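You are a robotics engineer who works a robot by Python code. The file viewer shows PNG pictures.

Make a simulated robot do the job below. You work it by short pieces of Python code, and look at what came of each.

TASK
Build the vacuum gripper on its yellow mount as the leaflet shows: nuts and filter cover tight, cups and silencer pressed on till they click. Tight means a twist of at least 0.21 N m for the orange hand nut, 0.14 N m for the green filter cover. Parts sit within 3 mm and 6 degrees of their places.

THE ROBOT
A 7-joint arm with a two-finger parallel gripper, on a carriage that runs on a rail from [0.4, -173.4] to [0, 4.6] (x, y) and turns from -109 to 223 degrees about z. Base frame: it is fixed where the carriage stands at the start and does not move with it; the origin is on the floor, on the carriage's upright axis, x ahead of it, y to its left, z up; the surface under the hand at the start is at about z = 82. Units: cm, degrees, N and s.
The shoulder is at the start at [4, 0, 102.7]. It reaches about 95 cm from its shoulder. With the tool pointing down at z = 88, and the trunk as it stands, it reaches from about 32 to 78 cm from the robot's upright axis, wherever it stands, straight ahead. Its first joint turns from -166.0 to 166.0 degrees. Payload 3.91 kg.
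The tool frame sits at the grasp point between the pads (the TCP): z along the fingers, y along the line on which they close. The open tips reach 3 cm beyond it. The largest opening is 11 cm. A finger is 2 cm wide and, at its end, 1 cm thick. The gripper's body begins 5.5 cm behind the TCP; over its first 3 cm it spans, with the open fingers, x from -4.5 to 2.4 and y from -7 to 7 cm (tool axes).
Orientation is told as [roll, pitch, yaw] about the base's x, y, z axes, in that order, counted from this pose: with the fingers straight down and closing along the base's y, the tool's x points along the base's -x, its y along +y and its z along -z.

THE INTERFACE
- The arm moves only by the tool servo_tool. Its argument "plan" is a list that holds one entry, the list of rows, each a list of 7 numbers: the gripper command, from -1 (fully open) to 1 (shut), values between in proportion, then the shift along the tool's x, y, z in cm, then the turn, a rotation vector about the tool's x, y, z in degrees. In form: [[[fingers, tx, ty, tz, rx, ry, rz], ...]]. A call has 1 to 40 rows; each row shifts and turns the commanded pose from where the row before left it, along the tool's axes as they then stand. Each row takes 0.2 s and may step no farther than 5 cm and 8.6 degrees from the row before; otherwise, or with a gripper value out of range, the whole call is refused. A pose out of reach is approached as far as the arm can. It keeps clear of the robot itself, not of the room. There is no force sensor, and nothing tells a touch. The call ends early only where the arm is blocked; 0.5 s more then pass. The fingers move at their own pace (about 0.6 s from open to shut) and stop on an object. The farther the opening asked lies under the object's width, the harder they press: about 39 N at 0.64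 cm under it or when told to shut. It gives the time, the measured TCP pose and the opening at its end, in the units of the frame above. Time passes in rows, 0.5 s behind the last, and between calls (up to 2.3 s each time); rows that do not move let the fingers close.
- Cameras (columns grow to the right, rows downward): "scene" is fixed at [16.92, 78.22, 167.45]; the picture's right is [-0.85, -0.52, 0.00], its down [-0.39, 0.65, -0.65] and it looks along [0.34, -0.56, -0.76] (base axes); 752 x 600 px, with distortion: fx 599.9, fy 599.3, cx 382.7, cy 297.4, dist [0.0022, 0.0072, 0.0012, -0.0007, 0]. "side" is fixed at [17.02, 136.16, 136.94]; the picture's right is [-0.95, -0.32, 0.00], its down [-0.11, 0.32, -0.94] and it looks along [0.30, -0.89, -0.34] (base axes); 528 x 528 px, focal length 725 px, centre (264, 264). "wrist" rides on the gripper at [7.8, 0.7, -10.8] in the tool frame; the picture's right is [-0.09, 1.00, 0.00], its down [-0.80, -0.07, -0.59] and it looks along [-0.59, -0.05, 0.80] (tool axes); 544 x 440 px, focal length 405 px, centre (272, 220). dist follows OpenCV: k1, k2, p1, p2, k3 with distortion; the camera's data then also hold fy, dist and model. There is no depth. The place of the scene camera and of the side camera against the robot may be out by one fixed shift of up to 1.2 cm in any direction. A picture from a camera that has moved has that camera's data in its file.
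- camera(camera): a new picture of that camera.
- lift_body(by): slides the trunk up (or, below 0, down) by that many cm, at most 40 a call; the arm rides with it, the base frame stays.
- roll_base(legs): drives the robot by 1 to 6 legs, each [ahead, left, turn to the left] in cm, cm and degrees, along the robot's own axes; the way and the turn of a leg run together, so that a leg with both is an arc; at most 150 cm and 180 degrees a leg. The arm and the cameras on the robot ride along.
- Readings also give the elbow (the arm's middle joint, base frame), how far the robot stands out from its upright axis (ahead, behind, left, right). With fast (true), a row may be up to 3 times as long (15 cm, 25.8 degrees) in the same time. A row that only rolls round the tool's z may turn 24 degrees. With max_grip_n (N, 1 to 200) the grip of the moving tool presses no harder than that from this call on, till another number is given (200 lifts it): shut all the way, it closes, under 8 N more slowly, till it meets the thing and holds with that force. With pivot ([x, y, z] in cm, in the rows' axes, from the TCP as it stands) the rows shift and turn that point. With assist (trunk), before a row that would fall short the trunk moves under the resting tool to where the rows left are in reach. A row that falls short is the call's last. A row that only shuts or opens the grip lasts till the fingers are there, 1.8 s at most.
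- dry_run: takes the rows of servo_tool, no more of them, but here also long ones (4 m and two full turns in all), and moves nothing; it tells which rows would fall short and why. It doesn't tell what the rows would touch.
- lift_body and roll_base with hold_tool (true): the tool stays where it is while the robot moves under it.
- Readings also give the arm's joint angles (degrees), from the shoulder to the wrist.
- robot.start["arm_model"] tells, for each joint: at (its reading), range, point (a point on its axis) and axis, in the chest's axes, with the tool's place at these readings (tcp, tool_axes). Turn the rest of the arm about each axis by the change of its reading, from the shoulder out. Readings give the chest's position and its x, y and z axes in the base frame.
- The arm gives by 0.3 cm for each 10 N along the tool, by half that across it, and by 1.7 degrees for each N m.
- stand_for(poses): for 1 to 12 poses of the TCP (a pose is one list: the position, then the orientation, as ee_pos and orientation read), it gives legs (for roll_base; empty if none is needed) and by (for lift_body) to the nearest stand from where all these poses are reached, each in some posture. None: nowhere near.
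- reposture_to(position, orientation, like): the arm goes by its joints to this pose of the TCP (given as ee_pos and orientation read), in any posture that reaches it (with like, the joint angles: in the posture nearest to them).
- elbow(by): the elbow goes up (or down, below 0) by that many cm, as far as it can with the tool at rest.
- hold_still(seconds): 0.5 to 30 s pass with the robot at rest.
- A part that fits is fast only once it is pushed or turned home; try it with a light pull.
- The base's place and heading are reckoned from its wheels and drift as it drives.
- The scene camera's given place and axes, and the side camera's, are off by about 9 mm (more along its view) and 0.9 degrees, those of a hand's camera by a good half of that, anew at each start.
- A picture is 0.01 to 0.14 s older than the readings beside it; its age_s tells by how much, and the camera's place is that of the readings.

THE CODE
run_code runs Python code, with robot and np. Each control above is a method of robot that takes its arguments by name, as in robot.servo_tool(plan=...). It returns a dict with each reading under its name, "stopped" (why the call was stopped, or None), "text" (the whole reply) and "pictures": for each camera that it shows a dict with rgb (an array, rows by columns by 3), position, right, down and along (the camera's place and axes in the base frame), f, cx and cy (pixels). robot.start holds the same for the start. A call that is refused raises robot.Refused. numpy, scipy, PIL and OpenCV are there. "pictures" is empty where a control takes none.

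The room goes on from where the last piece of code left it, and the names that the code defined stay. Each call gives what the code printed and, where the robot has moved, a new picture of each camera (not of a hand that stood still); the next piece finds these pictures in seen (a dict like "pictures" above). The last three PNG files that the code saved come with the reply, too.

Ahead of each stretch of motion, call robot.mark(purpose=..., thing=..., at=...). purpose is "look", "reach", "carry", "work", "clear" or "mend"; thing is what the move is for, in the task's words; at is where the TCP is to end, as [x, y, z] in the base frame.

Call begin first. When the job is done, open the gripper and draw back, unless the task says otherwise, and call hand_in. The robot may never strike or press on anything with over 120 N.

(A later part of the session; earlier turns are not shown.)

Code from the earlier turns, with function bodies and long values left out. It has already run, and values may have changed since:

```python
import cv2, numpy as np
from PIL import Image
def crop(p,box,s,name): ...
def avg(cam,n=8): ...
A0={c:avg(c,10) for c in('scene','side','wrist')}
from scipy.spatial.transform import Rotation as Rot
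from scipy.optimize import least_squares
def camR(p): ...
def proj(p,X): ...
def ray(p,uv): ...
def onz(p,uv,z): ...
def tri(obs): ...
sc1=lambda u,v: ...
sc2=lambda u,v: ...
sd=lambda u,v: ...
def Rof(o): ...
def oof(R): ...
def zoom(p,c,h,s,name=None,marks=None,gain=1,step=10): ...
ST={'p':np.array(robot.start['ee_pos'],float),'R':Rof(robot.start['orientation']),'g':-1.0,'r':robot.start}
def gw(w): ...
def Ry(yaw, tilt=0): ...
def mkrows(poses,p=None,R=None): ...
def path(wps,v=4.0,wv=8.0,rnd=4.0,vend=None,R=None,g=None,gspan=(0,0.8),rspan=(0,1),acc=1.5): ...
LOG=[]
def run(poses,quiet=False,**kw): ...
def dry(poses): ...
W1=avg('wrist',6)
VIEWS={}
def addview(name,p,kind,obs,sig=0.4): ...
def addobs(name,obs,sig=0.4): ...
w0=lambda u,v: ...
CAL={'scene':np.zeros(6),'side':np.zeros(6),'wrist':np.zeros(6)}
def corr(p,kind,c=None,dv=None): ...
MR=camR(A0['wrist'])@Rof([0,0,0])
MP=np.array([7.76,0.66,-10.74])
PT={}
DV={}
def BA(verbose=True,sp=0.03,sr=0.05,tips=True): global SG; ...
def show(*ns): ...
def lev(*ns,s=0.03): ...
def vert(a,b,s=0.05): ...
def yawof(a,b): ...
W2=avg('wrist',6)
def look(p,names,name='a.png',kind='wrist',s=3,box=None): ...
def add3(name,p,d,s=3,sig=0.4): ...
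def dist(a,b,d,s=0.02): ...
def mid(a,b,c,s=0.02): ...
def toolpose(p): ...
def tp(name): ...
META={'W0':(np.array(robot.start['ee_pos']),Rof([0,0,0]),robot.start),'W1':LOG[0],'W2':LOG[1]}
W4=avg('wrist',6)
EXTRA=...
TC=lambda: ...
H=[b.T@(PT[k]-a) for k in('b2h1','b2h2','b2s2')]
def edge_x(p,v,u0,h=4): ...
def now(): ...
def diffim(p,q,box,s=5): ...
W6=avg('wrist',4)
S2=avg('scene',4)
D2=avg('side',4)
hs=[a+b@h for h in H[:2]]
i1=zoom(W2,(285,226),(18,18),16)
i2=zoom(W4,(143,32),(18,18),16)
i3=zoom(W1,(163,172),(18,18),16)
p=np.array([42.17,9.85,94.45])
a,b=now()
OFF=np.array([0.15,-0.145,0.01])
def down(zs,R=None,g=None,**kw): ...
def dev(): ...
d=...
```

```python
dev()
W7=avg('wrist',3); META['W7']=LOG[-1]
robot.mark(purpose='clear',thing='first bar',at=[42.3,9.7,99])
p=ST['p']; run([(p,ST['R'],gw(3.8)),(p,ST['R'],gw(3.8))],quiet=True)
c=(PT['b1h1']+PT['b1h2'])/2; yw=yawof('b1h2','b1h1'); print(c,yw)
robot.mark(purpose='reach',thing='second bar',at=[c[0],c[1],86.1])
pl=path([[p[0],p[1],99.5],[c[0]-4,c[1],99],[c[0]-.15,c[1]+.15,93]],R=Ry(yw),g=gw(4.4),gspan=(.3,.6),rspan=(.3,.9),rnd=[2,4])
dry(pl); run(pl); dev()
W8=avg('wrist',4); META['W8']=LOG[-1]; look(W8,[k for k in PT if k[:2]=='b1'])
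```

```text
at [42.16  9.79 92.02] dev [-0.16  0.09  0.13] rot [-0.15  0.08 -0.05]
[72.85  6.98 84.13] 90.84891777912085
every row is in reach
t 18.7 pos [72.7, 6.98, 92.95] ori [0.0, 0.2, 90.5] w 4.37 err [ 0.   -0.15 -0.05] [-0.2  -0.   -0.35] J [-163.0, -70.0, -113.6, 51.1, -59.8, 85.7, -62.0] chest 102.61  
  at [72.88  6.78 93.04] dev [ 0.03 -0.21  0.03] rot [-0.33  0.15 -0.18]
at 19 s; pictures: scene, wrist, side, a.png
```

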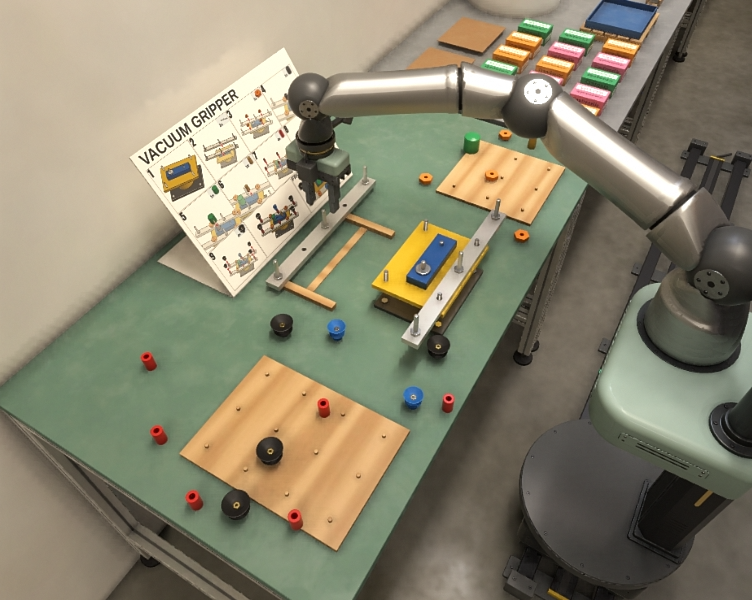

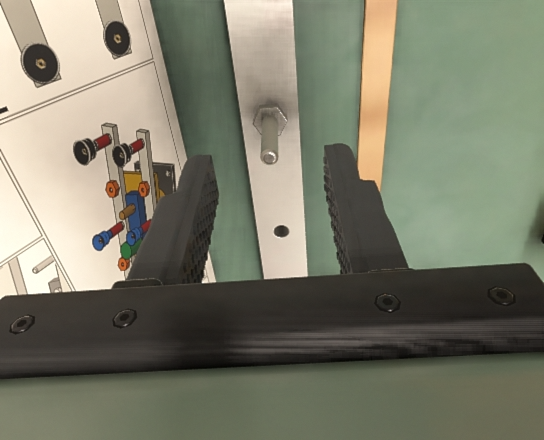

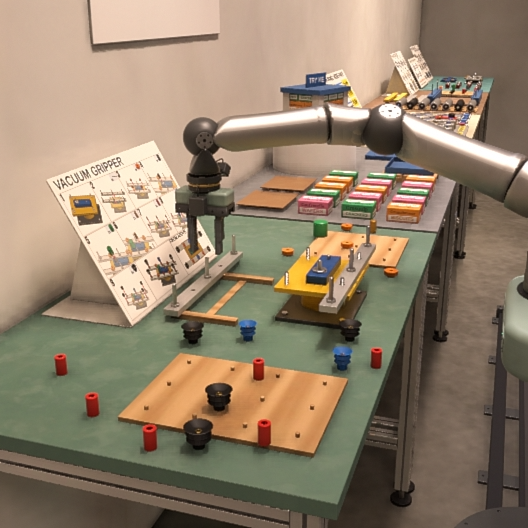

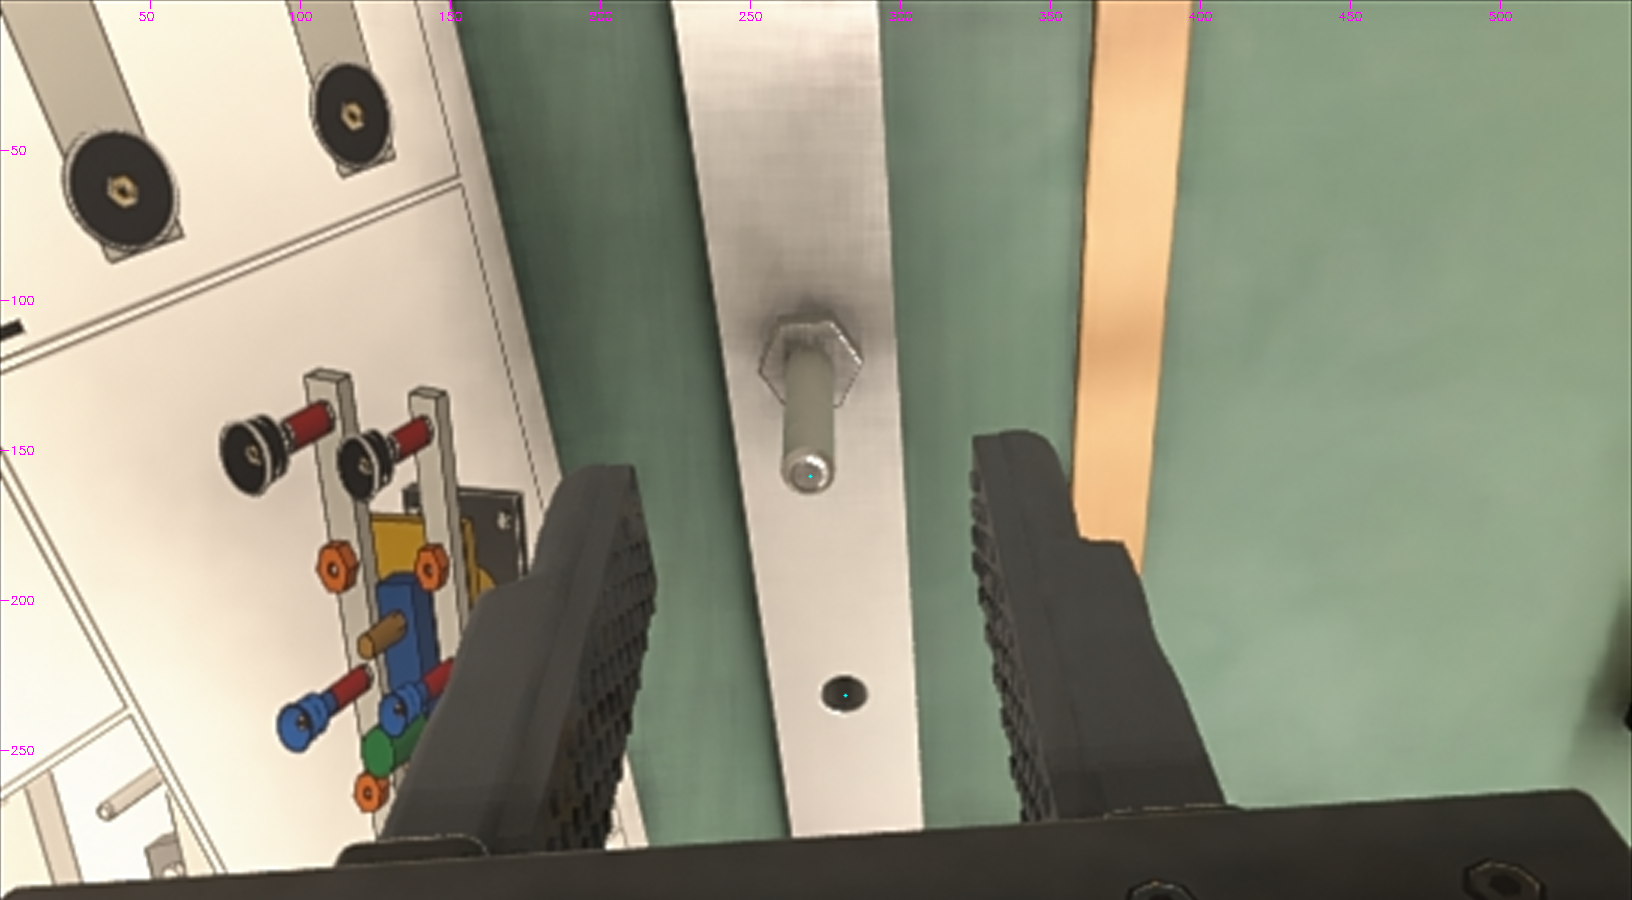

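```python
add3('W8',W8,dict(b1s2=(808,474),b1h1=(845,694))); BA(False)
c=(PT['b1h1']+PT['b1h2'])/2; yw=yawof('b1h2','b1h1'); print(c,yw)
tgt=np.array([c[0],c[1]+.04,c[2]+2.0])-OFF
pl=path([[tgt[0],tgt[1],91],tgt],R=Ry(yw),v=2.2,rnd=1)
pl+=[(pl[-1][0],pl[-1][1],gw(3.2)),(pl[-1][0],pl[-1][1],1.0)]
r=run(pl); dev(); W9=avg('wrist',4); META['W9']=LOG[-1]
a,b=toolpose(W9); H=[b.T@(PT[k]-a) for k in('b1h1','b1h2','b1s2')]; print(H)
if abs(r['width']-2.95)<.15:
    robot.mark(purpose='carry',thing='second bar',at=[52.7,9.7,91.9])
    p=ST['p']; T=np.r_[(PT['sA']+PT['sD'])[:2]/2+[0,H[2][0]],95.1]; print(T)
    pl=path([[p[0],p[1],p[2]+8],[62,9,97.3],[T[0]-OFF[0],T[1]-OFF[1],97.3],T-OFF],R=Ry(90.25),v=3.5,rnd=[5,4,1.5],rspan=(.2,.8),vend=.3)
    run(pl); dev(); W10=avg('wrist',4); META['W10']=LOG[-1]; look(W10,['nip','bl1','bl2','spin','sB','sC'])
    Image.fromarray(diffim(W9,W10,((268,210),(60,70)))).save('b.png')
```

```text
[72.86  6.95 84.14] 90.87592867445814
t 20.7 pos [72.74, 7.1, 85.97] ori [0.0, 0.2, 90.5] w 2.95 err [ 0.03 -0.04 -0.16] [-0.2  -0.   -0.38] J [-162.1, -74.5, -115.3, 54.6, -62.4, 79.8, -60.0] chest 102.61  
  at [72.68  6.86 86.16] dev [-0.18 -0.13  0.02] rot [-0.31  0.13 -0.23]
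[array([-7.6 , -0.16,  1.98]), array([ 7.4 , -0.22,  2.06]), array([-0.08, -0.18, -2.37])]
[52.72  9.59 95.1 ]
t 23.4 pos [52.5, 9.73, 95.2] ori [0.0, -0.2, 90.1] w 2.97 err [-0.07 -0.01  0.11] [ 0.2   0.   -0.15] J [-140.2, -52.0, -103.3, 104.8, -54.2, 70.5, -36.1] chest 102.88  
  at [52.53  9.54 95.28] dev [-0.19 -0.05  0.18] rot [ 0.12  0.13 -0.2 ]
at 23 s; pictures: scene, wrist, side, a.png, b.png
```

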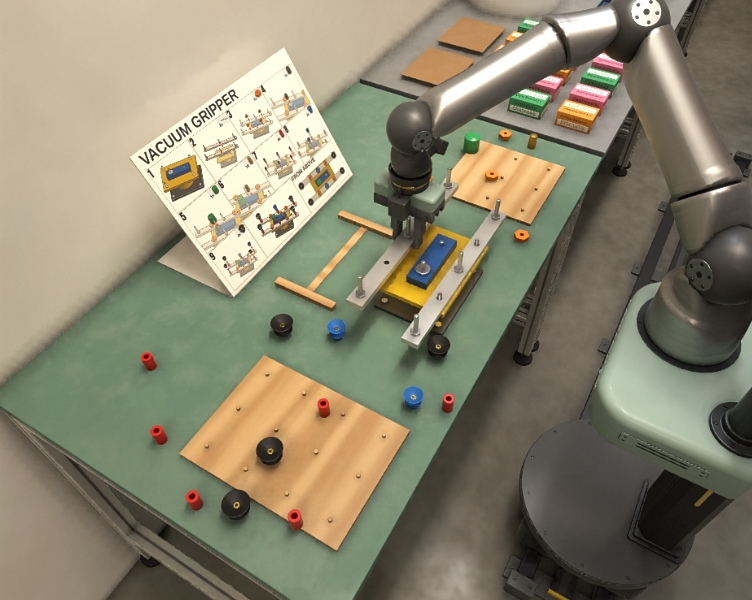

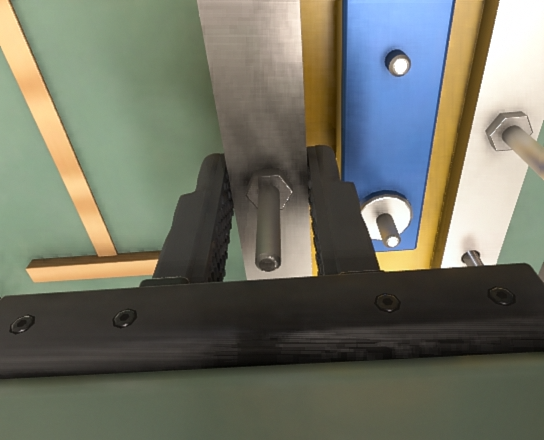

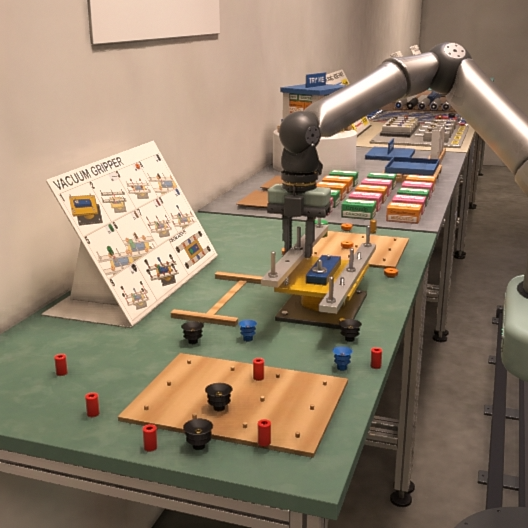

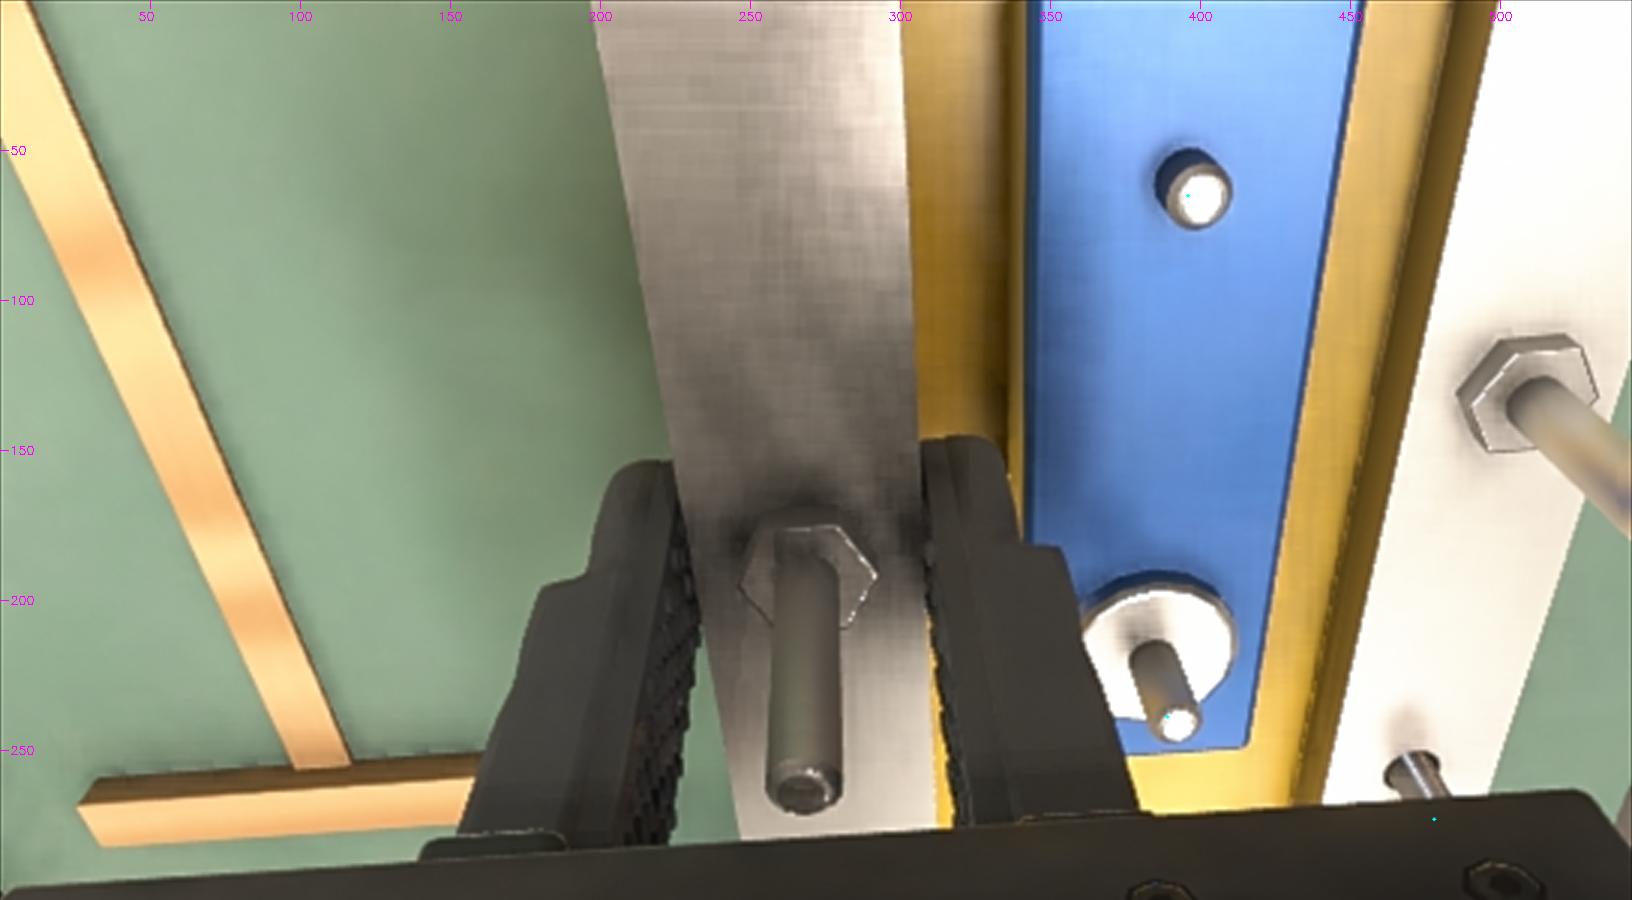

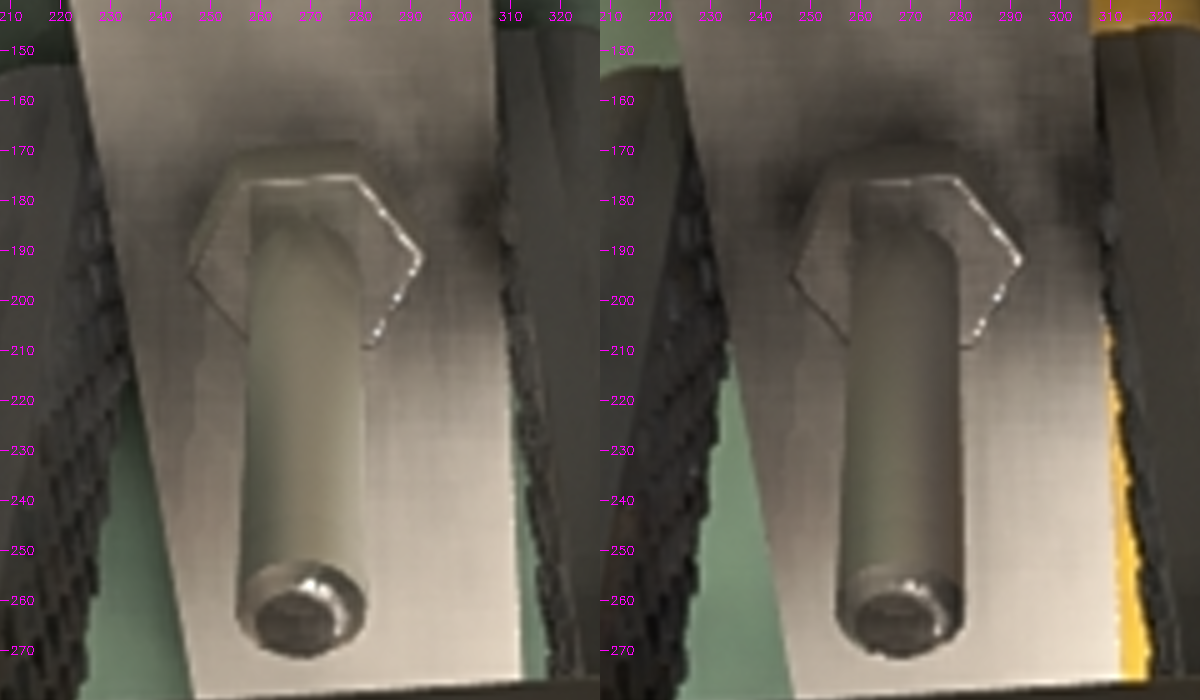

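```python
for n,p in(('W6',W6),('W7',W7),('W9',W9),('W10',W10)): addview(n,p,'wrist',{})
TILES=[]
def vcam(n): v=VIEWS[n]; return corr(v[0],v[1],dv=DV.get(n))
def tiles(items,h=16,s=10,name='a.png',cols=5,gain=1):
    global TILES; TILES=[]; ims=[]
    for it in items:
        n,k=it[:2]; X=it[2] if len(it)>2 else PT[k]; uv=proj(vcam(n),X)[0] if len(X)==3 else np.array(X,float); c=np.round(uv)
        im=zoom(VIEWS[n][0],c,(h,h),s,marks=uv,step=1000,gain=gain); cv2.putText(im,'%d %s %s'%(len(ims),n,k),(4,14),0,0.5,(255,0,255),1); ims.append(im); TILES.append((n,k,c-h,s,2*h*s,cols))
    while len(ims)%cols: ims.append(np.zeros_like(ims[0]))
    Image.fromarray(np.vstack([np.hstack(ims[i:i+cols]) for i in range(0,len(ims),cols)])).save(name)
def picks(L,sig=0.3):
    for x,y in L:
        sz,cols=TILES[0][4:6]; i=int(y//sz)*cols+int(x//sz); n,k,o,s=TILES[i][:4]
        addobs(n,{k:o+np.array([x%sz,y%sz])/s},sig)
tiles([('W1','nip'),('W5','nip'),('W6','nip'),('W7','nip'),('W10','nip'),('W10','spin'),('W4','sC'),('W4','sD'),('W1','sD'),('W3','b2s2'),('W2','b2s2'),('W2','b1s2'),('W8','b1s2'),('W9','b1s2'),('W1','b2s2')])
print(toolpose(seen['wrist'])[0],toolpose(W10)[0]); print(np.abs(seen['wrist']['rgb']-W10['f32'])[50:80,385:415].mean())
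```

```text
[52.53  9.54 95.28] [52.53  9.54 95.28]
7.9423146
at 23 s; pictures: a.png
```

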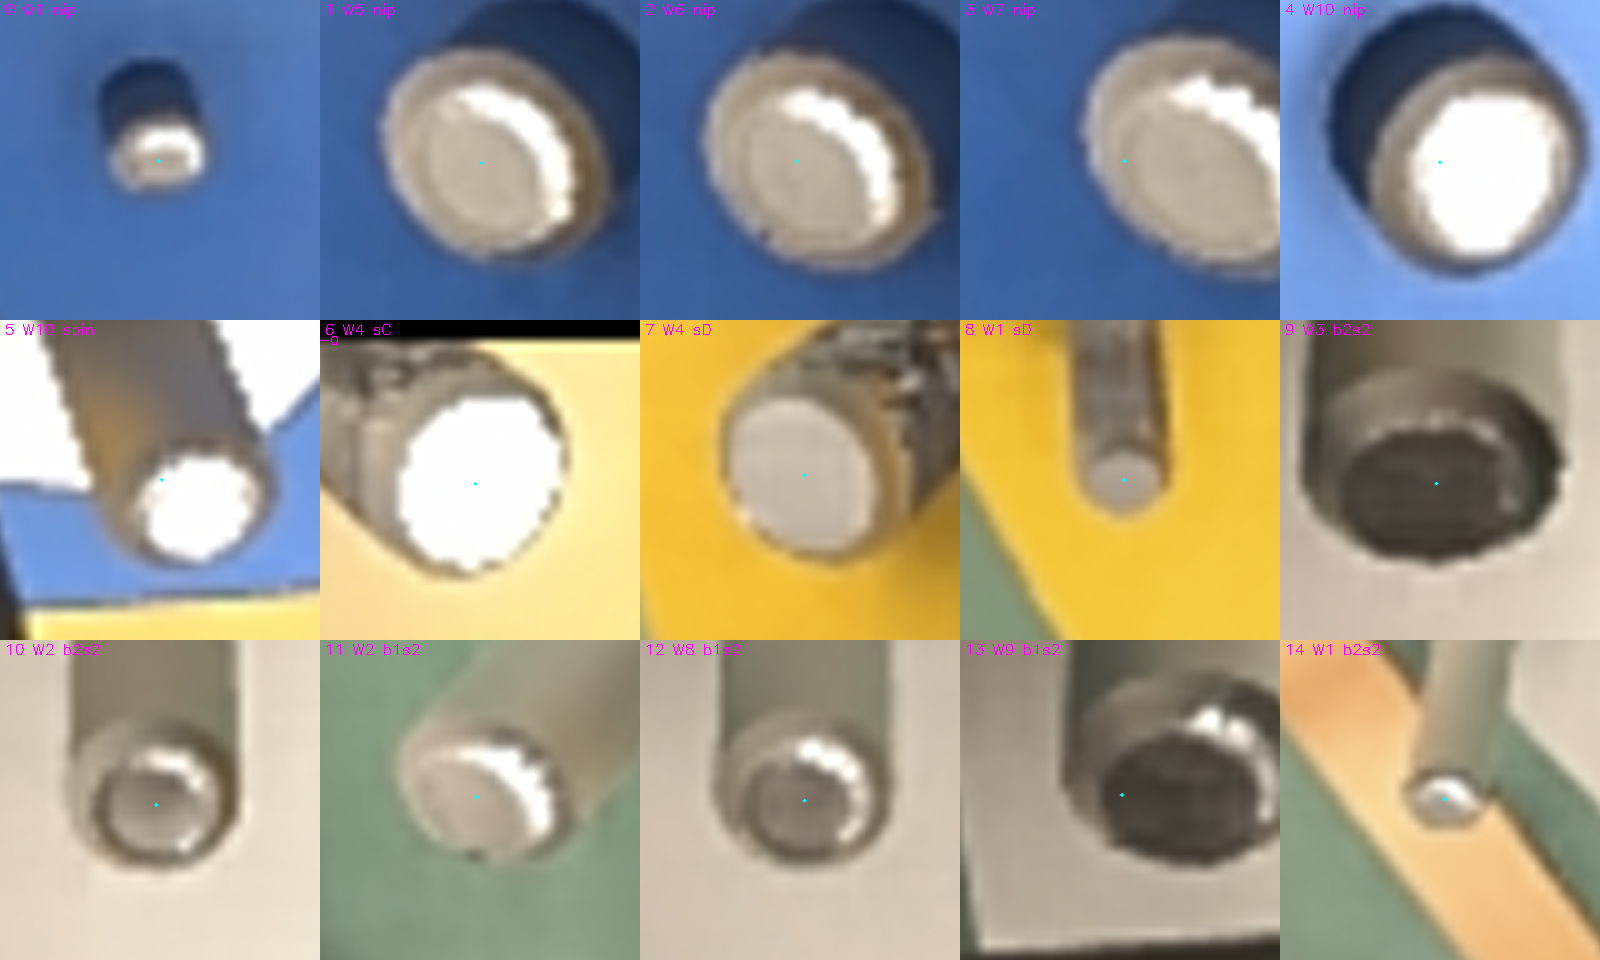

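```python
picks([(158,163),(482,172),(802,171),(1195,180),(1485,178),(200,507),(481,483),(802,475),(1125,481),(1428,494),(156,807),(472,804),(803,803),(1182,799),(1446,801)])
del VIEWS['W9'][2]['b1s2']
addobs('W6',dict(bl1=(128/3,73/3),bl2=(441/3,27/3)),1.0)
EXTRA+=[lambda P:[np.cross((P['sA']+P['sB']-P['sC']-P['sD'])[:2]/30,(P[k]-(P['sC']+P['sD'])/2)[:2])/.02 for k in('nip','spin')]]
RAW={n:v[0] for n,v in VIEWS.items() if v[1]=='wrist'}
def cmdpic(p,pos,R,off=np.zeros(3)):
    q=dict(p); q['position']=pos+off+R@MP; q['right'],q['down'],q['along']=MR@R.T; return q
import copy
SAVE=copy.deepcopy((CAL,PT))
print('--- implied'); BA(sp=.02,sr=.03); 
print('--- commanded')
for n in RAW:
    if n!='W6': VIEWS[n][0]=cmdpic(RAW[n],META[n][0],META[n][1],OFF)
BA(sp=.02,sr=.03)
for l in LOG: print(l[2]['robot x, y, heading'],l[2]['chest position'])
```

```text
--- implied
Traceback (most recent call last):
  File "code21", line 11, in <module>
    print('--- implied'); BA(sp=.02,sr=.03);
                          ~~^^^^^^^^^^^^^^^
  File "code6", line 43, in BA
    s=least_squares(f,x0,loss='soft_l1',f_scale=2); x=s.x
  File "code6", line 36, in f
    e=proj(corr(p,kind,c[kind],dv),X[dat[n][0]])-dat[n][1]; D[n]=e; r.append((e/dat[n][2]).ravel())
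      ~~~~~~~~~~~~~~~~~~~~~~~~~~~~~~~~~~~~~~~~~~^~~~~~~~~~
ValueError: operands could not be broadcast together with shapes (0,2) (0,)
at 23 s; pictures: none, as the robot has not moved
```

```python
del VIEWS['W9']; del RAW['W9']
print('--- implied'); BA(sp=.02,sr=.03); 
print('--- commanded')
for n in RAW:
    if n!='W6': VIEWS[n][0]=cmdpic(RAW[n],META[n][0],META[n][1],OFF)
BA(sp=.02,sr=.03)
for l in LOG: print(l[2]['robot x, y, heading'],l[2]['chest position'])
```

```text
--- implied
{'scene': array([-0.14,  0.23, -0.07, -0.17,  0.37,  0.78]), 'side': array([ 0.23, -0.23, -0.63,  0.15, -0.22, -0.04]), 'wrist': array([ 0.19, -0.01, -0.7 , -0.09, -0.2 , -0.02])} sig wrist [0.06 0.07 0.12 0.08 0.09 0.06]
sc rms 0.34  [('bd8', array([-3.13, -1.18]))]
sd rms 0.23  [('y3', array([ 0.02, -1.11]))]
W0 rms 0.27 [-0.    0.   -0.   -0.    0.01  0.  ] [('bd8', array([-0.04, -1.14]))]
W1 rms 0.25 [-0.01  0.    0.02  0.01 -0.    0.02] []
W2 rms 0.16 [ 0.01 -0.01 -0.01 -0.01  0.   -0.02] []
W3 rms 0.08 [-0.02 -0.   -0.   -0.    0.01  0.01] []
W4 rms 0.08 [-0.01  0.   -0.01  0.    0.01  0.  ] []
W5 rms 0.23 [-0.03  0.01 -0.01  0.    0.02  0.01] []
W8 rms 0.11 [-0.01  0.02  0.01  0.02  0.    0.  ] []
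W6 rms 0.17 [-0.02  0.01 -0.01  0.    0.01  0.01] []
W7 rms 0.23 [ 0.14 -0.03  0.01 -0.01 -0.02 -0.01] []
W10 rms 0.13 [ 0.07 -0.01 -0.01 -0.01 -0.02 -0.01] []
tips rms 0.56  []
--- commanded
{'scene': array([ 0.11,  0.47,  0.  , -0.11,  0.26,  0.58]), 'side': array([ 0.8 , -0.01, -0.54,  0.2 , -0.44, -0.11]), 'wrist': array([ 0.24,  0.04, -0.64,  0.07, -0.12, -0.2 ])} sig wrist [0.07 0.07 0.12 0.08 0.1  0.06]
sc rms 0.34  [('bd8', array([-3.12, -1.1 ]))]
sd rms 0.24  [('y3', array([ 0.23, -1.24]))]
W0 rms 0.28 [-0.    0.01  0.    0.03 -0.    0.03] [('bd8', array([-0.04, -1.11]))]
W1 rms 0.26 [ 0.09 -0.02  0.   -0.01 -0.06 -0.04] []
W2 rms 0.14 [ 0.   -0.   -0.01 -0.01 -0.   -0.  ] []
W3 rms 0.09 [-0.    0.01  0.01  0.01  0.    0.  ] []
W4 rms 0.10 [-0.    0.   -0.01 -0.    0.    0.  ] []
W5 rms 0.19 [-0.01  0.07  0.01  0.02  0.    0.01] []
W8 rms 0.14 [ 0.01 -0.02 -0.01 -0.02 -0.01 -0.  ] []
W6 rms 0.32 [-0.02 -0.04 -0.02 -0.02  0.02 -0.  ] []
W7 rms 0.13 [ 0.02  0.01  0.02  0.01 -0.01 -0.  ] []
W10 rms 0.15 [-0.07 -0.01  0.01 -0.01  0.02  0.01] []
tips rms 1.28  [(0, array([-2.07, -0.46])), (1, array([-1.58, -0.46])), (2, array([-0.99,  1.07])), (3, array([-1.43,  1.27]))]
[-0.03, -0.14, 0.0] [-0.01, -0.04, 102.61]
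[-0.03, -0.14, 0.0] [-0.0, -0.03, 102.61]
[-0.03, -0.14, 0.0] [-0.01, -0.03, 102.61]
[-0.03, -0.14, 0.0] [-0.01, -0.04, 102.61]
[-0.04, -0.14, 0.0] [0.01, -0.03, 102.61]
[-0.03, -0.14, 0.0] [-0.03, -0.03, 102.63]
[-0.03, -0.14, 0.0] [-0.0, -0.03, 102.61]
[-0.04, -0.14, 0.0] [0.01, -0.02, 102.61]
[-0.03, -0.14, 0.0] [-0.02, -0.05, 102.62]
[-0.03, -0.14, 0.0] [-0.03, -0.04, 102.61]
[-0.03, -0.14, 0.0] [-0.0, -0.03, 102.61]
[-0.03, -0.14, 0.0] [-0.0, -0.03, 102.61]
[-0.04, -0.14, 0.0] [-0.03, -0.05, 102.88]
at 23 s; pictures: none, as the robot has not moved
```

```python
def meanpic(p,pos,R,wc=0.5):
    a,b=toolpose(p); Rm=Rot.from_rotvec(wc*Rot.from_matrix(R@b.T).as_rotvec()).as_matrix()@b
    return cmdpic(p,(1-wc)*a+wc*(pos+OFF),Rm)
for n in RAW: VIEWS[n][0]=meanpic(RAW[n],META[n][0],META[n][1],0.0 if n=='W6' else 0.5)
BA(sp=.05,sr=.08); show('sA','sB','sC','sD','nip','spin','y4')
a,b=tp('W10'); print(a,oof(b),a-ST['p'])
X=onz(TC(),(268.2,263.9),-2.35); print('stem',X)
for v,ul,ur in[(10.5,198.5,299.5),(35.5,203,300.5),(270.5,245.5,311)]:
    l=onz(TC(),(edge_x(W10,v,ul),v),2.04); rr=onz(TC(),(edge_x(W10,v,ur),v),2.04); print(l,rr,(l+rr)/2, a+b@((l+rr)/2))
q=vcam('W10')
for v,u in[(10.5,454),(100.5,440.5),(220.5,421)]: print(onz(q,(edge_x(W10,v,u),v),90.65))
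print(yawof('sD','sA'))
```

```text
{'scene': array([-0.01,  0.41,  0.  , -0.12,  0.3 ,  0.69]), 'side': array([ 0.51, -0.07, -0.57,  0.18, -0.34, -0.06]), 'wrist': array([ 0.18,  0.02, -0.62, -0.02, -0.13, -0.09])} sig wrist [0.07 0.07 0.14 0.12 0.13 0.1 ]
sc rms 0.34  [('bd8', array([-3.14, -1.1 ]))]
sd rms 0.23  [('y3', array([ 0.18, -1.18]))]
W0 rms 0.27 [0.   0.02 0.   0.03 0.02 0.04] [('bd8', array([-0.04, -1.11]))]
W1 rms 0.21 [ 0.02 -0.02  0.04  0.01 -0.06 -0.  ] []
W2 rms 0.11 [ 0.   -0.01 -0.01 -0.01  0.01 -0.05] []
W3 rms 0.02 [-0.02  0.01  0.01  0.01  0.01  0.01] []
W4 rms 0.06 [-0.    0.   -0.03 -0.    0.    0.01] []
W5 rms 0.15 [-0.03  0.04  0.    0.02  0.01  0.03] []
W8 rms 0.07 [-0.   -0.   -0.01 -0.01 -0.   -0.01] []
W6 rms 0.15 [-0.03 -0.01 -0.02 -0.01  0.02 -0.  ] []
W7 rms 0.05 [ 0.07 -0.01  0.03  0.   -0.04 -0.01] []
W10 rms 0.04 [-0.   -0.01 -0.   -0.01  0.   -0.01] []
tips rms 0.57  []
sA [52.68 17.23 91.22] [0.07 0.09 0.14]
sB [42.29 17.18 91.23] [0.06 0.08 0.14]
sC [42.36  2.17 91.24] [0.06 0.07 0.14]
sD [52.75  2.22 91.22] [0.06 0.08 0.14]
nip [47.56  6.09 91.42] [0.06 0.08 0.14]
spin [47.5  13.21 92.73] [0.06 0.09 0.14]
y4 [54.49  0.26 88.67] [0.06 0.08 0.14]
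[52.62  9.55 95.18] [ 0.07 -0.05 90.14] [ 0.05 -0.18  0.09]
stem [-0.09  0.   -2.35]
[ 6.15 -1.52  2.04] [5.88 1.47 2.04] [ 6.01 -0.03  2.04] [52.66  3.54 93.14]
[ 5.46 -1.52  2.04] [5.19 1.47 2.04] [ 5.32 -0.03  2.04] [52.66  4.23 93.14]
[-4.44 -1.5   2.04] [-4.7   1.51  2.04] [-4.57  0.    2.04] [52.6  14.12 93.15]
[45.76  4.54 90.65]
[45.67  7.78 90.65]
[45.64 13.76 90.65]
90.28889118370522
at 23 s; pictures: none, as the robot has not moved
```

```python
p=ST['p']+[.085,.085,0]
run([(np.array([p[0],p[1],z]),ST['R'],1) for z in(94.85,94.6,94.35,94.15,93.9)]); d=dev()
if d[2]<0.3:
    down([93.5,93.0,92.5,92.15,91.95,91.85]); d=dev()
W11=avg('wrist',3); META['W11']=LOG[-1]
```

```text
t 24.8 pos [52.71, 9.71, 93.73] ori [0.1, -0.2, 90.1] w 2.97 err [ 0.06 -0.11 -0.17] [ 0.2   0.1  -0.15] J [-140.9, -53.0, -104.6, 105.2, -55.5, 69.3, -35.5] chest 102.87  
  at [52.73  9.44 93.87] dev [-0.08 -0.23 -0.04] rot [ 0.07  0.18 -0.09]
t 26.1 pos [52.76, 9.7, 92.03] ori [0.0, -0.1, 90.1] w 2.97 err [ 0.11 -0.12  0.18] [ 0.1   0.   -0.15] J [-141.6, -54.1, -106.2, 105.9, -57.1, 67.7, -34.5] chest 102.89  
  at [52.73  9.61 92.06] dev [-0.07 -0.07  0.2 ] rot [ 0.02 -0.02 -0.1 ]
at 26 s; pictures: scene, wrist, side
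```

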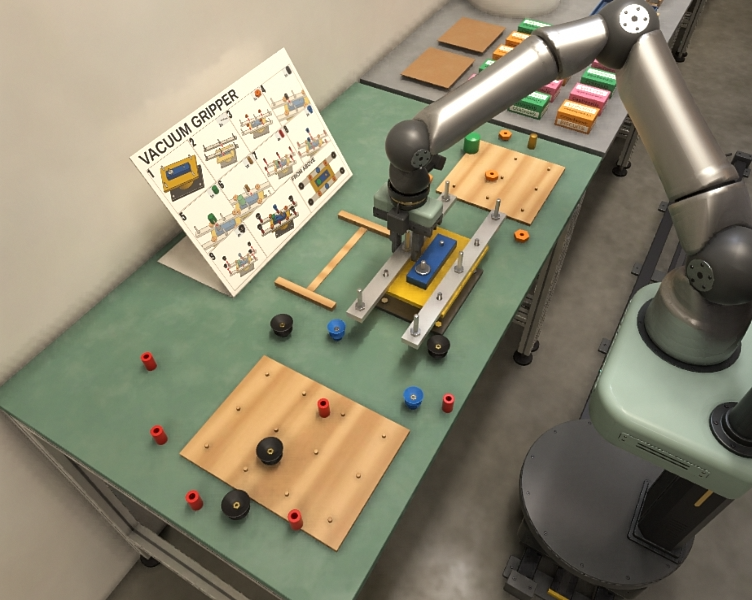

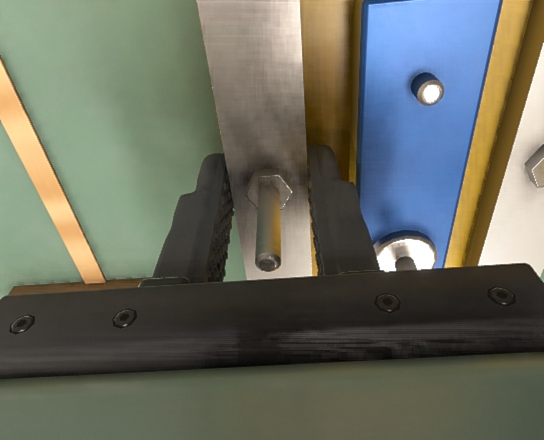

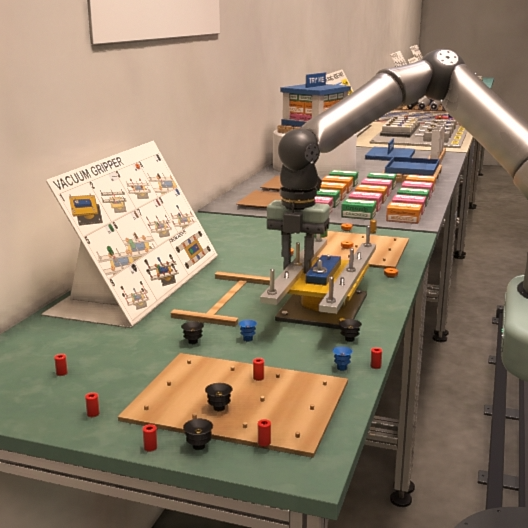

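```python
def topview(q,img,c,z,h=2.5,s=80):
    n=int(2*h*s); g=(np.arange(n)+.5)/s-h; X,Y=np.meshgrid(g,-g)
    uv=proj(q,np.c_[c[0]+X.ravel(),c[1]+Y.ravel(),np.full(n*n,z)]).astype(np.float32)-.5
    im=cv2.remap(img.astype(np.float32),uv[:,0].reshape(n,n),uv[:,1].reshape(n,n),cv2.INTER_CUBIC)
    return np.clip(im,0,255).astype(np.uint8).copy()
def hexfit(q,img,c,z,h=2.3,s=60):
    im=topview(q,img,c,z,h,s).astype(float); n=im.shape[0]
    ring=[im[int(n/2-.85*s*np.sin(t)),int(n/2+.85*s*np.cos(t))] for t in np.linspace(0,6.28,24)]; ref=np.median(ring,0)
    from scipy.ndimage import map_coordinates
    D=np.linalg.norm(im-ref,axis=2); pts=[]
    for t in np.radians(np.arange(0,360,4)):
        rr=np.arange(.95,2.1,.01); d=map_coordinates(D,[n/2-.5-rr*s*np.sin(t),n/2-.5+rr*s*np.cos(t)],order=1)
        i=np.argmax(d>40)
        if i>0: pts.append([rr[i]*np.cos(t),rr[i]*np.sin(t)])
    pts=np.array(pts)
    def f(x):
        A=np.radians(x[2]+60*np.arange(6)); return ((pts-x[:2])@np.array([np.cos(A),np.sin(A)])).max(1)-x[3]/2
    best=min((least_squares(f,[0,0,a,2.6],loss='cauchy',f_scale=.03) for a in(0,20,40)),key=lambda r:r.cost); x=best.x
    return np.array(c[:2])+x[:2],x[2]%60,x[3],np.median(np.abs(best.fun))
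NUT={}; ims=[]
for k in('n1','n2','n3','n4'):
    NUT[k]=hexfit(vcam('W0'),A0['wrist']['f32'],PT[k],PT[k][2]); print(k,PT[k],NUT[k]); ims.append(topview(vcam('W0'),A0['wrist']['f32'],PT[k],PT[k][2]))
Image.fromarray(np.hstack(ims)).save('a.png')
show('fil','cover','sil','r1','r2','r3','r4','r5','r6','k1','k2','k3','k4','u1','u2','bd6','lf3','lf4')
# clearance model
def boxes(w):
    return [((-1,1),(w/2,w/2+1),(.6,3)),((-1,1),(-w/2-1,-w/2),(.6,3)),((-1,1),(w/2,w/2+1.7),(-5.5,.6)),((-1,1),(-w/2-1.7,-w/2),(-5.5,.6)),
      ((-2.4,2.4),(-max(6,w/2+1.7),max(6,w/2+1.7)),(-12,-5.5)),((-4.5,-2.4),(-1.8,1.8),(-10.5,-6)),((8,12.7),(-1.2,2.6),(-16,-11.3)),((-3.8,3.8),(-3.8,3.8),(-24,-12))]
def cyl(c,r,z0,z1): return np.array([[c[0]+r*np.cos(t),c[1]+r*np.sin(t),z] for t in np.linspace(0,2*np.pi,12,endpoint=False) for z in np.linspace(z0,z1,max(2,int((z1-z0)/.6)+1))]+[[c[0],c[1],z1]])
ax=(PT['sA']+PT['sB']-PT['sC']-PT['sD']); ax[2]=0; ax/=np.linalg.norm(ax); lat=np.array([ax[1],-ax[0],0])
MC=(PT['sA']+PT['sB']+PT['sC']+PT['sD'])/4; MC[2]=0
def slab(cx,hx,hy,z0,z1): return np.array([MC+lat*(cx+a)+ax*b+[0,0,z] for a in np.linspace(-hx,hx,int(2*hx/.7)+1) for b in np.linspace(-hy,hy,int(2*hy/.7)+1) for z in(z0,z1)])
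STEM={f'{n}{m}':MC+lat*a+ax*b+[0,0,94.27] for n,a in(('N',-5.2),('F',5.2)) for m,b in(('R',-16.05),('M',0),('L',16.05))}
OBS={'barN':slab(-5.2,1.5,17.6,88.7,89.9),'barF':slab(5.2,1.5,17.6,88.7,89.9),'plate':slab(0,7,9.5,87.7,88.7),'block':slab(0,2,6.2,88.7,90.7),'spin':cyl(PT['spin'],.4,90.7,92.7)}
for k,v in STEM.items(): OBS[k]=cyl(v,.4,89.9,94.3)
for k,r_ in dict(n1=1.6,n2=1.6,n3=1.6,n4=1.6,fil=1.1,cover=1.7,sil=.9,r1=.9,r2=.9,r3=.9,r4=.9,r5=.9,r6=.9,k1=2,k2=2,k3=2,k4=2,u1=1.5,u2=1.5).items(): OBS[k]=cyl(PT[k],r_,81.7,PT[k][2]+.2)
OBS['leaf']=np.array([(1-a)*((1-b)*PT['lf3']+b*PT['lf4'])+a*((1-b)*PT['lf2']+b*PT['lf1']) for a in np.linspace(0,1,30) for b in np.linspace(0,1,42)])
def clear(poses,skip=(),n=4):
    res={}
    for p,R,g in poses:
        w=(1-g)*5.5 if g<1 else 2.0; B=np.array(boxes(w))
        for k,P in OBS.items():
            if k in skip: continue
            L=(P-p)@R; d=np.linalg.norm(np.maximum(np.maximum(B[None,:,:,0]-L[:,None],L[:,None]-B[None,:,:,1]),0),axis=2); m=d.min()
            if m<res.get(k,(99,))[0]: res[k]=(round(float(m),2),int(d.min(0).argmin()))
    return sorted(res.items(),key=lambda kv:kv[1])[:n]
print(STEM)
for yw in range(0,360,30): print(yw,clear([(np.r_[PT['n4'][:2],84.9],Ry(yw),gw(4.5))],skip=['n4']))
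```

```text
n1 [ 63.26 -18.44  83.13] (array([ 63.28, -18.44]), np.float64(9.622406036097663), np.float64(2.6438303213055776), np.float64(0.00855917511021298))
n2 [ 50.77 -25.95  83.85] (array([ 50.94, -25.94]), np.float64(33.42760009974602), np.float64(2.854486557371794), np.float64(0.02384988225491469))
n3 [ 54.63 -43.    83.09] (array([ 54.64, -42.98]), np.float64(57.6436237550702), np.float64(2.638285003542664), np.float64(0.0065726565887785915))
n4 [ 37.82 -11.9   83.21] (array([ 37.88, -11.87]), np.float64(38.22405761678969), np.float64(2.646266635279715), np.float64(0.006869396398752725))
fil [44.46 -9.87 84.29] [0.08 0.09 0.17]
cover [ 59.26 -33.58  86.02] [0.12 0.11 0.18]
sil [ 47.66 -42.7   84.96] [0.12 0.11 0.18]
r1 [80.24 49.12 84.97] [0.15 0.17 0.16]
r2 [68.92 58.31 84.97] [0.15 0.16 0.16]
r3 [57.25 63.23 84.98] [0.14 0.15 0.16]
r4 [42.93 58.44 85.78] [0.13 0.14 0.17]
r5 [49.48 41.92 85.75] [0.12 0.15 0.18]
r6 [33.19 30.86 84.96] [0.1  0.13 0.16]
k1 [64.83 32.28 85.33] [0.13 0.17 0.19]
k2 [39.31 22.5  85.19] [0.09 0.17 0.19]
k3 [51.81 52.39 85.99] [0.13 0.14 0.18]
k4 [51.25 60.99 85.14] [0.14 0.15 0.17]
u1 [56.23 28.14 85.13] [0.12 0.17 0.19]
u2 [38.27 33.24 85.12] [0.1  0.15 0.19]
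bd6 [ 37.67 -16.42  82.57] [0.07 0.09 0.15]
lf3 [ 78.24 -11.75  82.38] [0.18 0.31 0.24]
lf4 [78.02 29.98 82.16] [0.16 0.19 0.2 ]
{'NR': array([42.4 , -6.38, 94.27]), 'NM': array([42.32,  9.67, 94.27]), 'NL': array([42.24, 25.72, 94.27]), 'FR': array([52.8 , -6.33, 94.27]), 'FM': array([52.72,  9.72, 94.27]), 'FL': array([52.64, 25.77, 94.27])}
0 [('barN', (0.84, 4)), ('NR', (1.78, 4)), ('fil', (4.54, 0)), ('plate', (6.3, 4))]
30 [('barN', (1.02, 5)), ('NR', (1.94, 5)), ('fil', (4.71, 1)), ('plate', (6.96, 4))]
60 [('barN', (1.11, 5)), ('NR', (2.17, 5)), ('fil', (3.08, 3)), ('plate', (7.86, 5))]
90 [('barN', (1.63, 5)), ('fil', (1.8, 3)), ('NR', (2.56, 5)), ('barF', (7.67, 4))]
120 [('NR', (0.33, 4)), ('barN', (0.5, 4)), ('fil', (1.8, 3)), ('plate', (7.19, 4))]
150 [('barN', (0.5, 4)), ('NR', (0.67, 4)), ('fil', (2.84, 3)), ('plate', (6.19, 4))]
180 [('barN', (0.84, 4)), ('NR', (1.78, 4)), ('fil', (4.54, 1)), ('FR', (4.91, 6))]
210 [('barN', (2.31, 4)), ('NR', (2.38, 6)), ('FR', (3.27, 6)), ('fil', (4.71, 0))]
240 [('NR', (1.97, 6)), ('barN', (2.62, 4)), ('fil', (3.08, 2)), ('block', (7.1, 6))]
270 [('barN', (1.64, 4)), ('fil', (1.8, 2)), ('NR', (2.72, 4)), ('plate', (7.5, 6))]
300 [('NR', (0.33, 4)), ('barN', (0.5, 4)), ('fil', (1.8, 2)), ('plate', (7.19, 4))]
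330 [('barN', (0.5, 4)), ('NR', (0.67, 4)), ('fil', (2.84, 2)), ('plate', (6.19, 4))]
at 26 s; pictures: a.png
```

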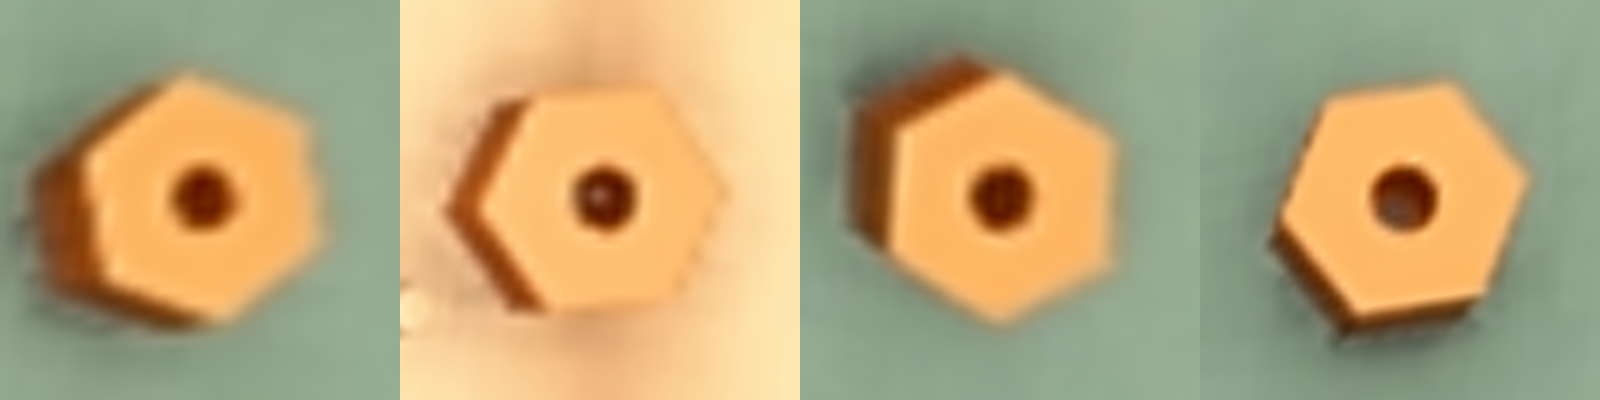

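```python
def shot(name,n=4,wc=0.5):
    p=avg('wrist',n); RAW[name]=p; META[name]=LOG[-1]; q=meanpic(p,ST['p'],ST['R'],wc); PICS[name]=q; return q
PICS={}
def release(w,n=2): return [(ST['p'].copy(),ST['R'],gw(w))]*n
def chain(*fs):
    """build several path pieces one after the other without moving"""
    keep=dict(ST); out=[]
    for f in fs:
        pl=f(); out+=pl; ST['p'],ST['R'],ST['g']=pl[-1]
    ST.update(keep); return out
def grip(w): return [(ST['p'].copy(),ST['R'],gw(w)),(ST['p'].copy(),ST['R'],1.0)]
def A(x,y,z): return np.array([x,y,z],float)-OFF
robot.mark(purpose='clear',thing='second bar',at=[52.7,9.7,98.5])
run(release(3.8),quiet=True)
c=NUT['n1'][0]; p=ST['p']
pl=chain(lambda:path([[p[0],p[1],99.3],[60,0,98],A(c[0],c[1],93),A(c[0],c[1],85.15)],R=Ry(159.6),g=gw(4.4),gspan=(.2,.5),rspan=(.15,.8),rnd=[2,5,4]),lambda:grip(2.9))
print(len(pl),clear(pl[3:],skip=['n1'])); dry(pl)
robot.mark(purpose='reach',thing='orange hand nut',at=[c[0],c[1],85.15])
r=run(pl); dev(); N1=shot('N1g'); look(N1,['n1'])
```

```text
18 [('FM', (2.61, 0)), ('FR', (4.36, 2)), ('barF', (5.13, 0)), ('block', (5.73, 0))]
every row is in reach
t 31.4 pos [63.3, -18.15, 85.02] ori [0.2, 0.1, 159.8] w 2.74 err [ 0.17  0.15 -0.12] [-0.22 -0.02  0.2 ] J [-127.7, -71.5, -110.4, 78.5, -67.2, 74.9, -139.9] chest 102.63  
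  at [ 63.37 -18.32  85.11] dev [ 0.09  0.12 -0.04] rot [-0.1   0.    0.22]
at 31 s; pictures: scene, wrist, side, a.png
```

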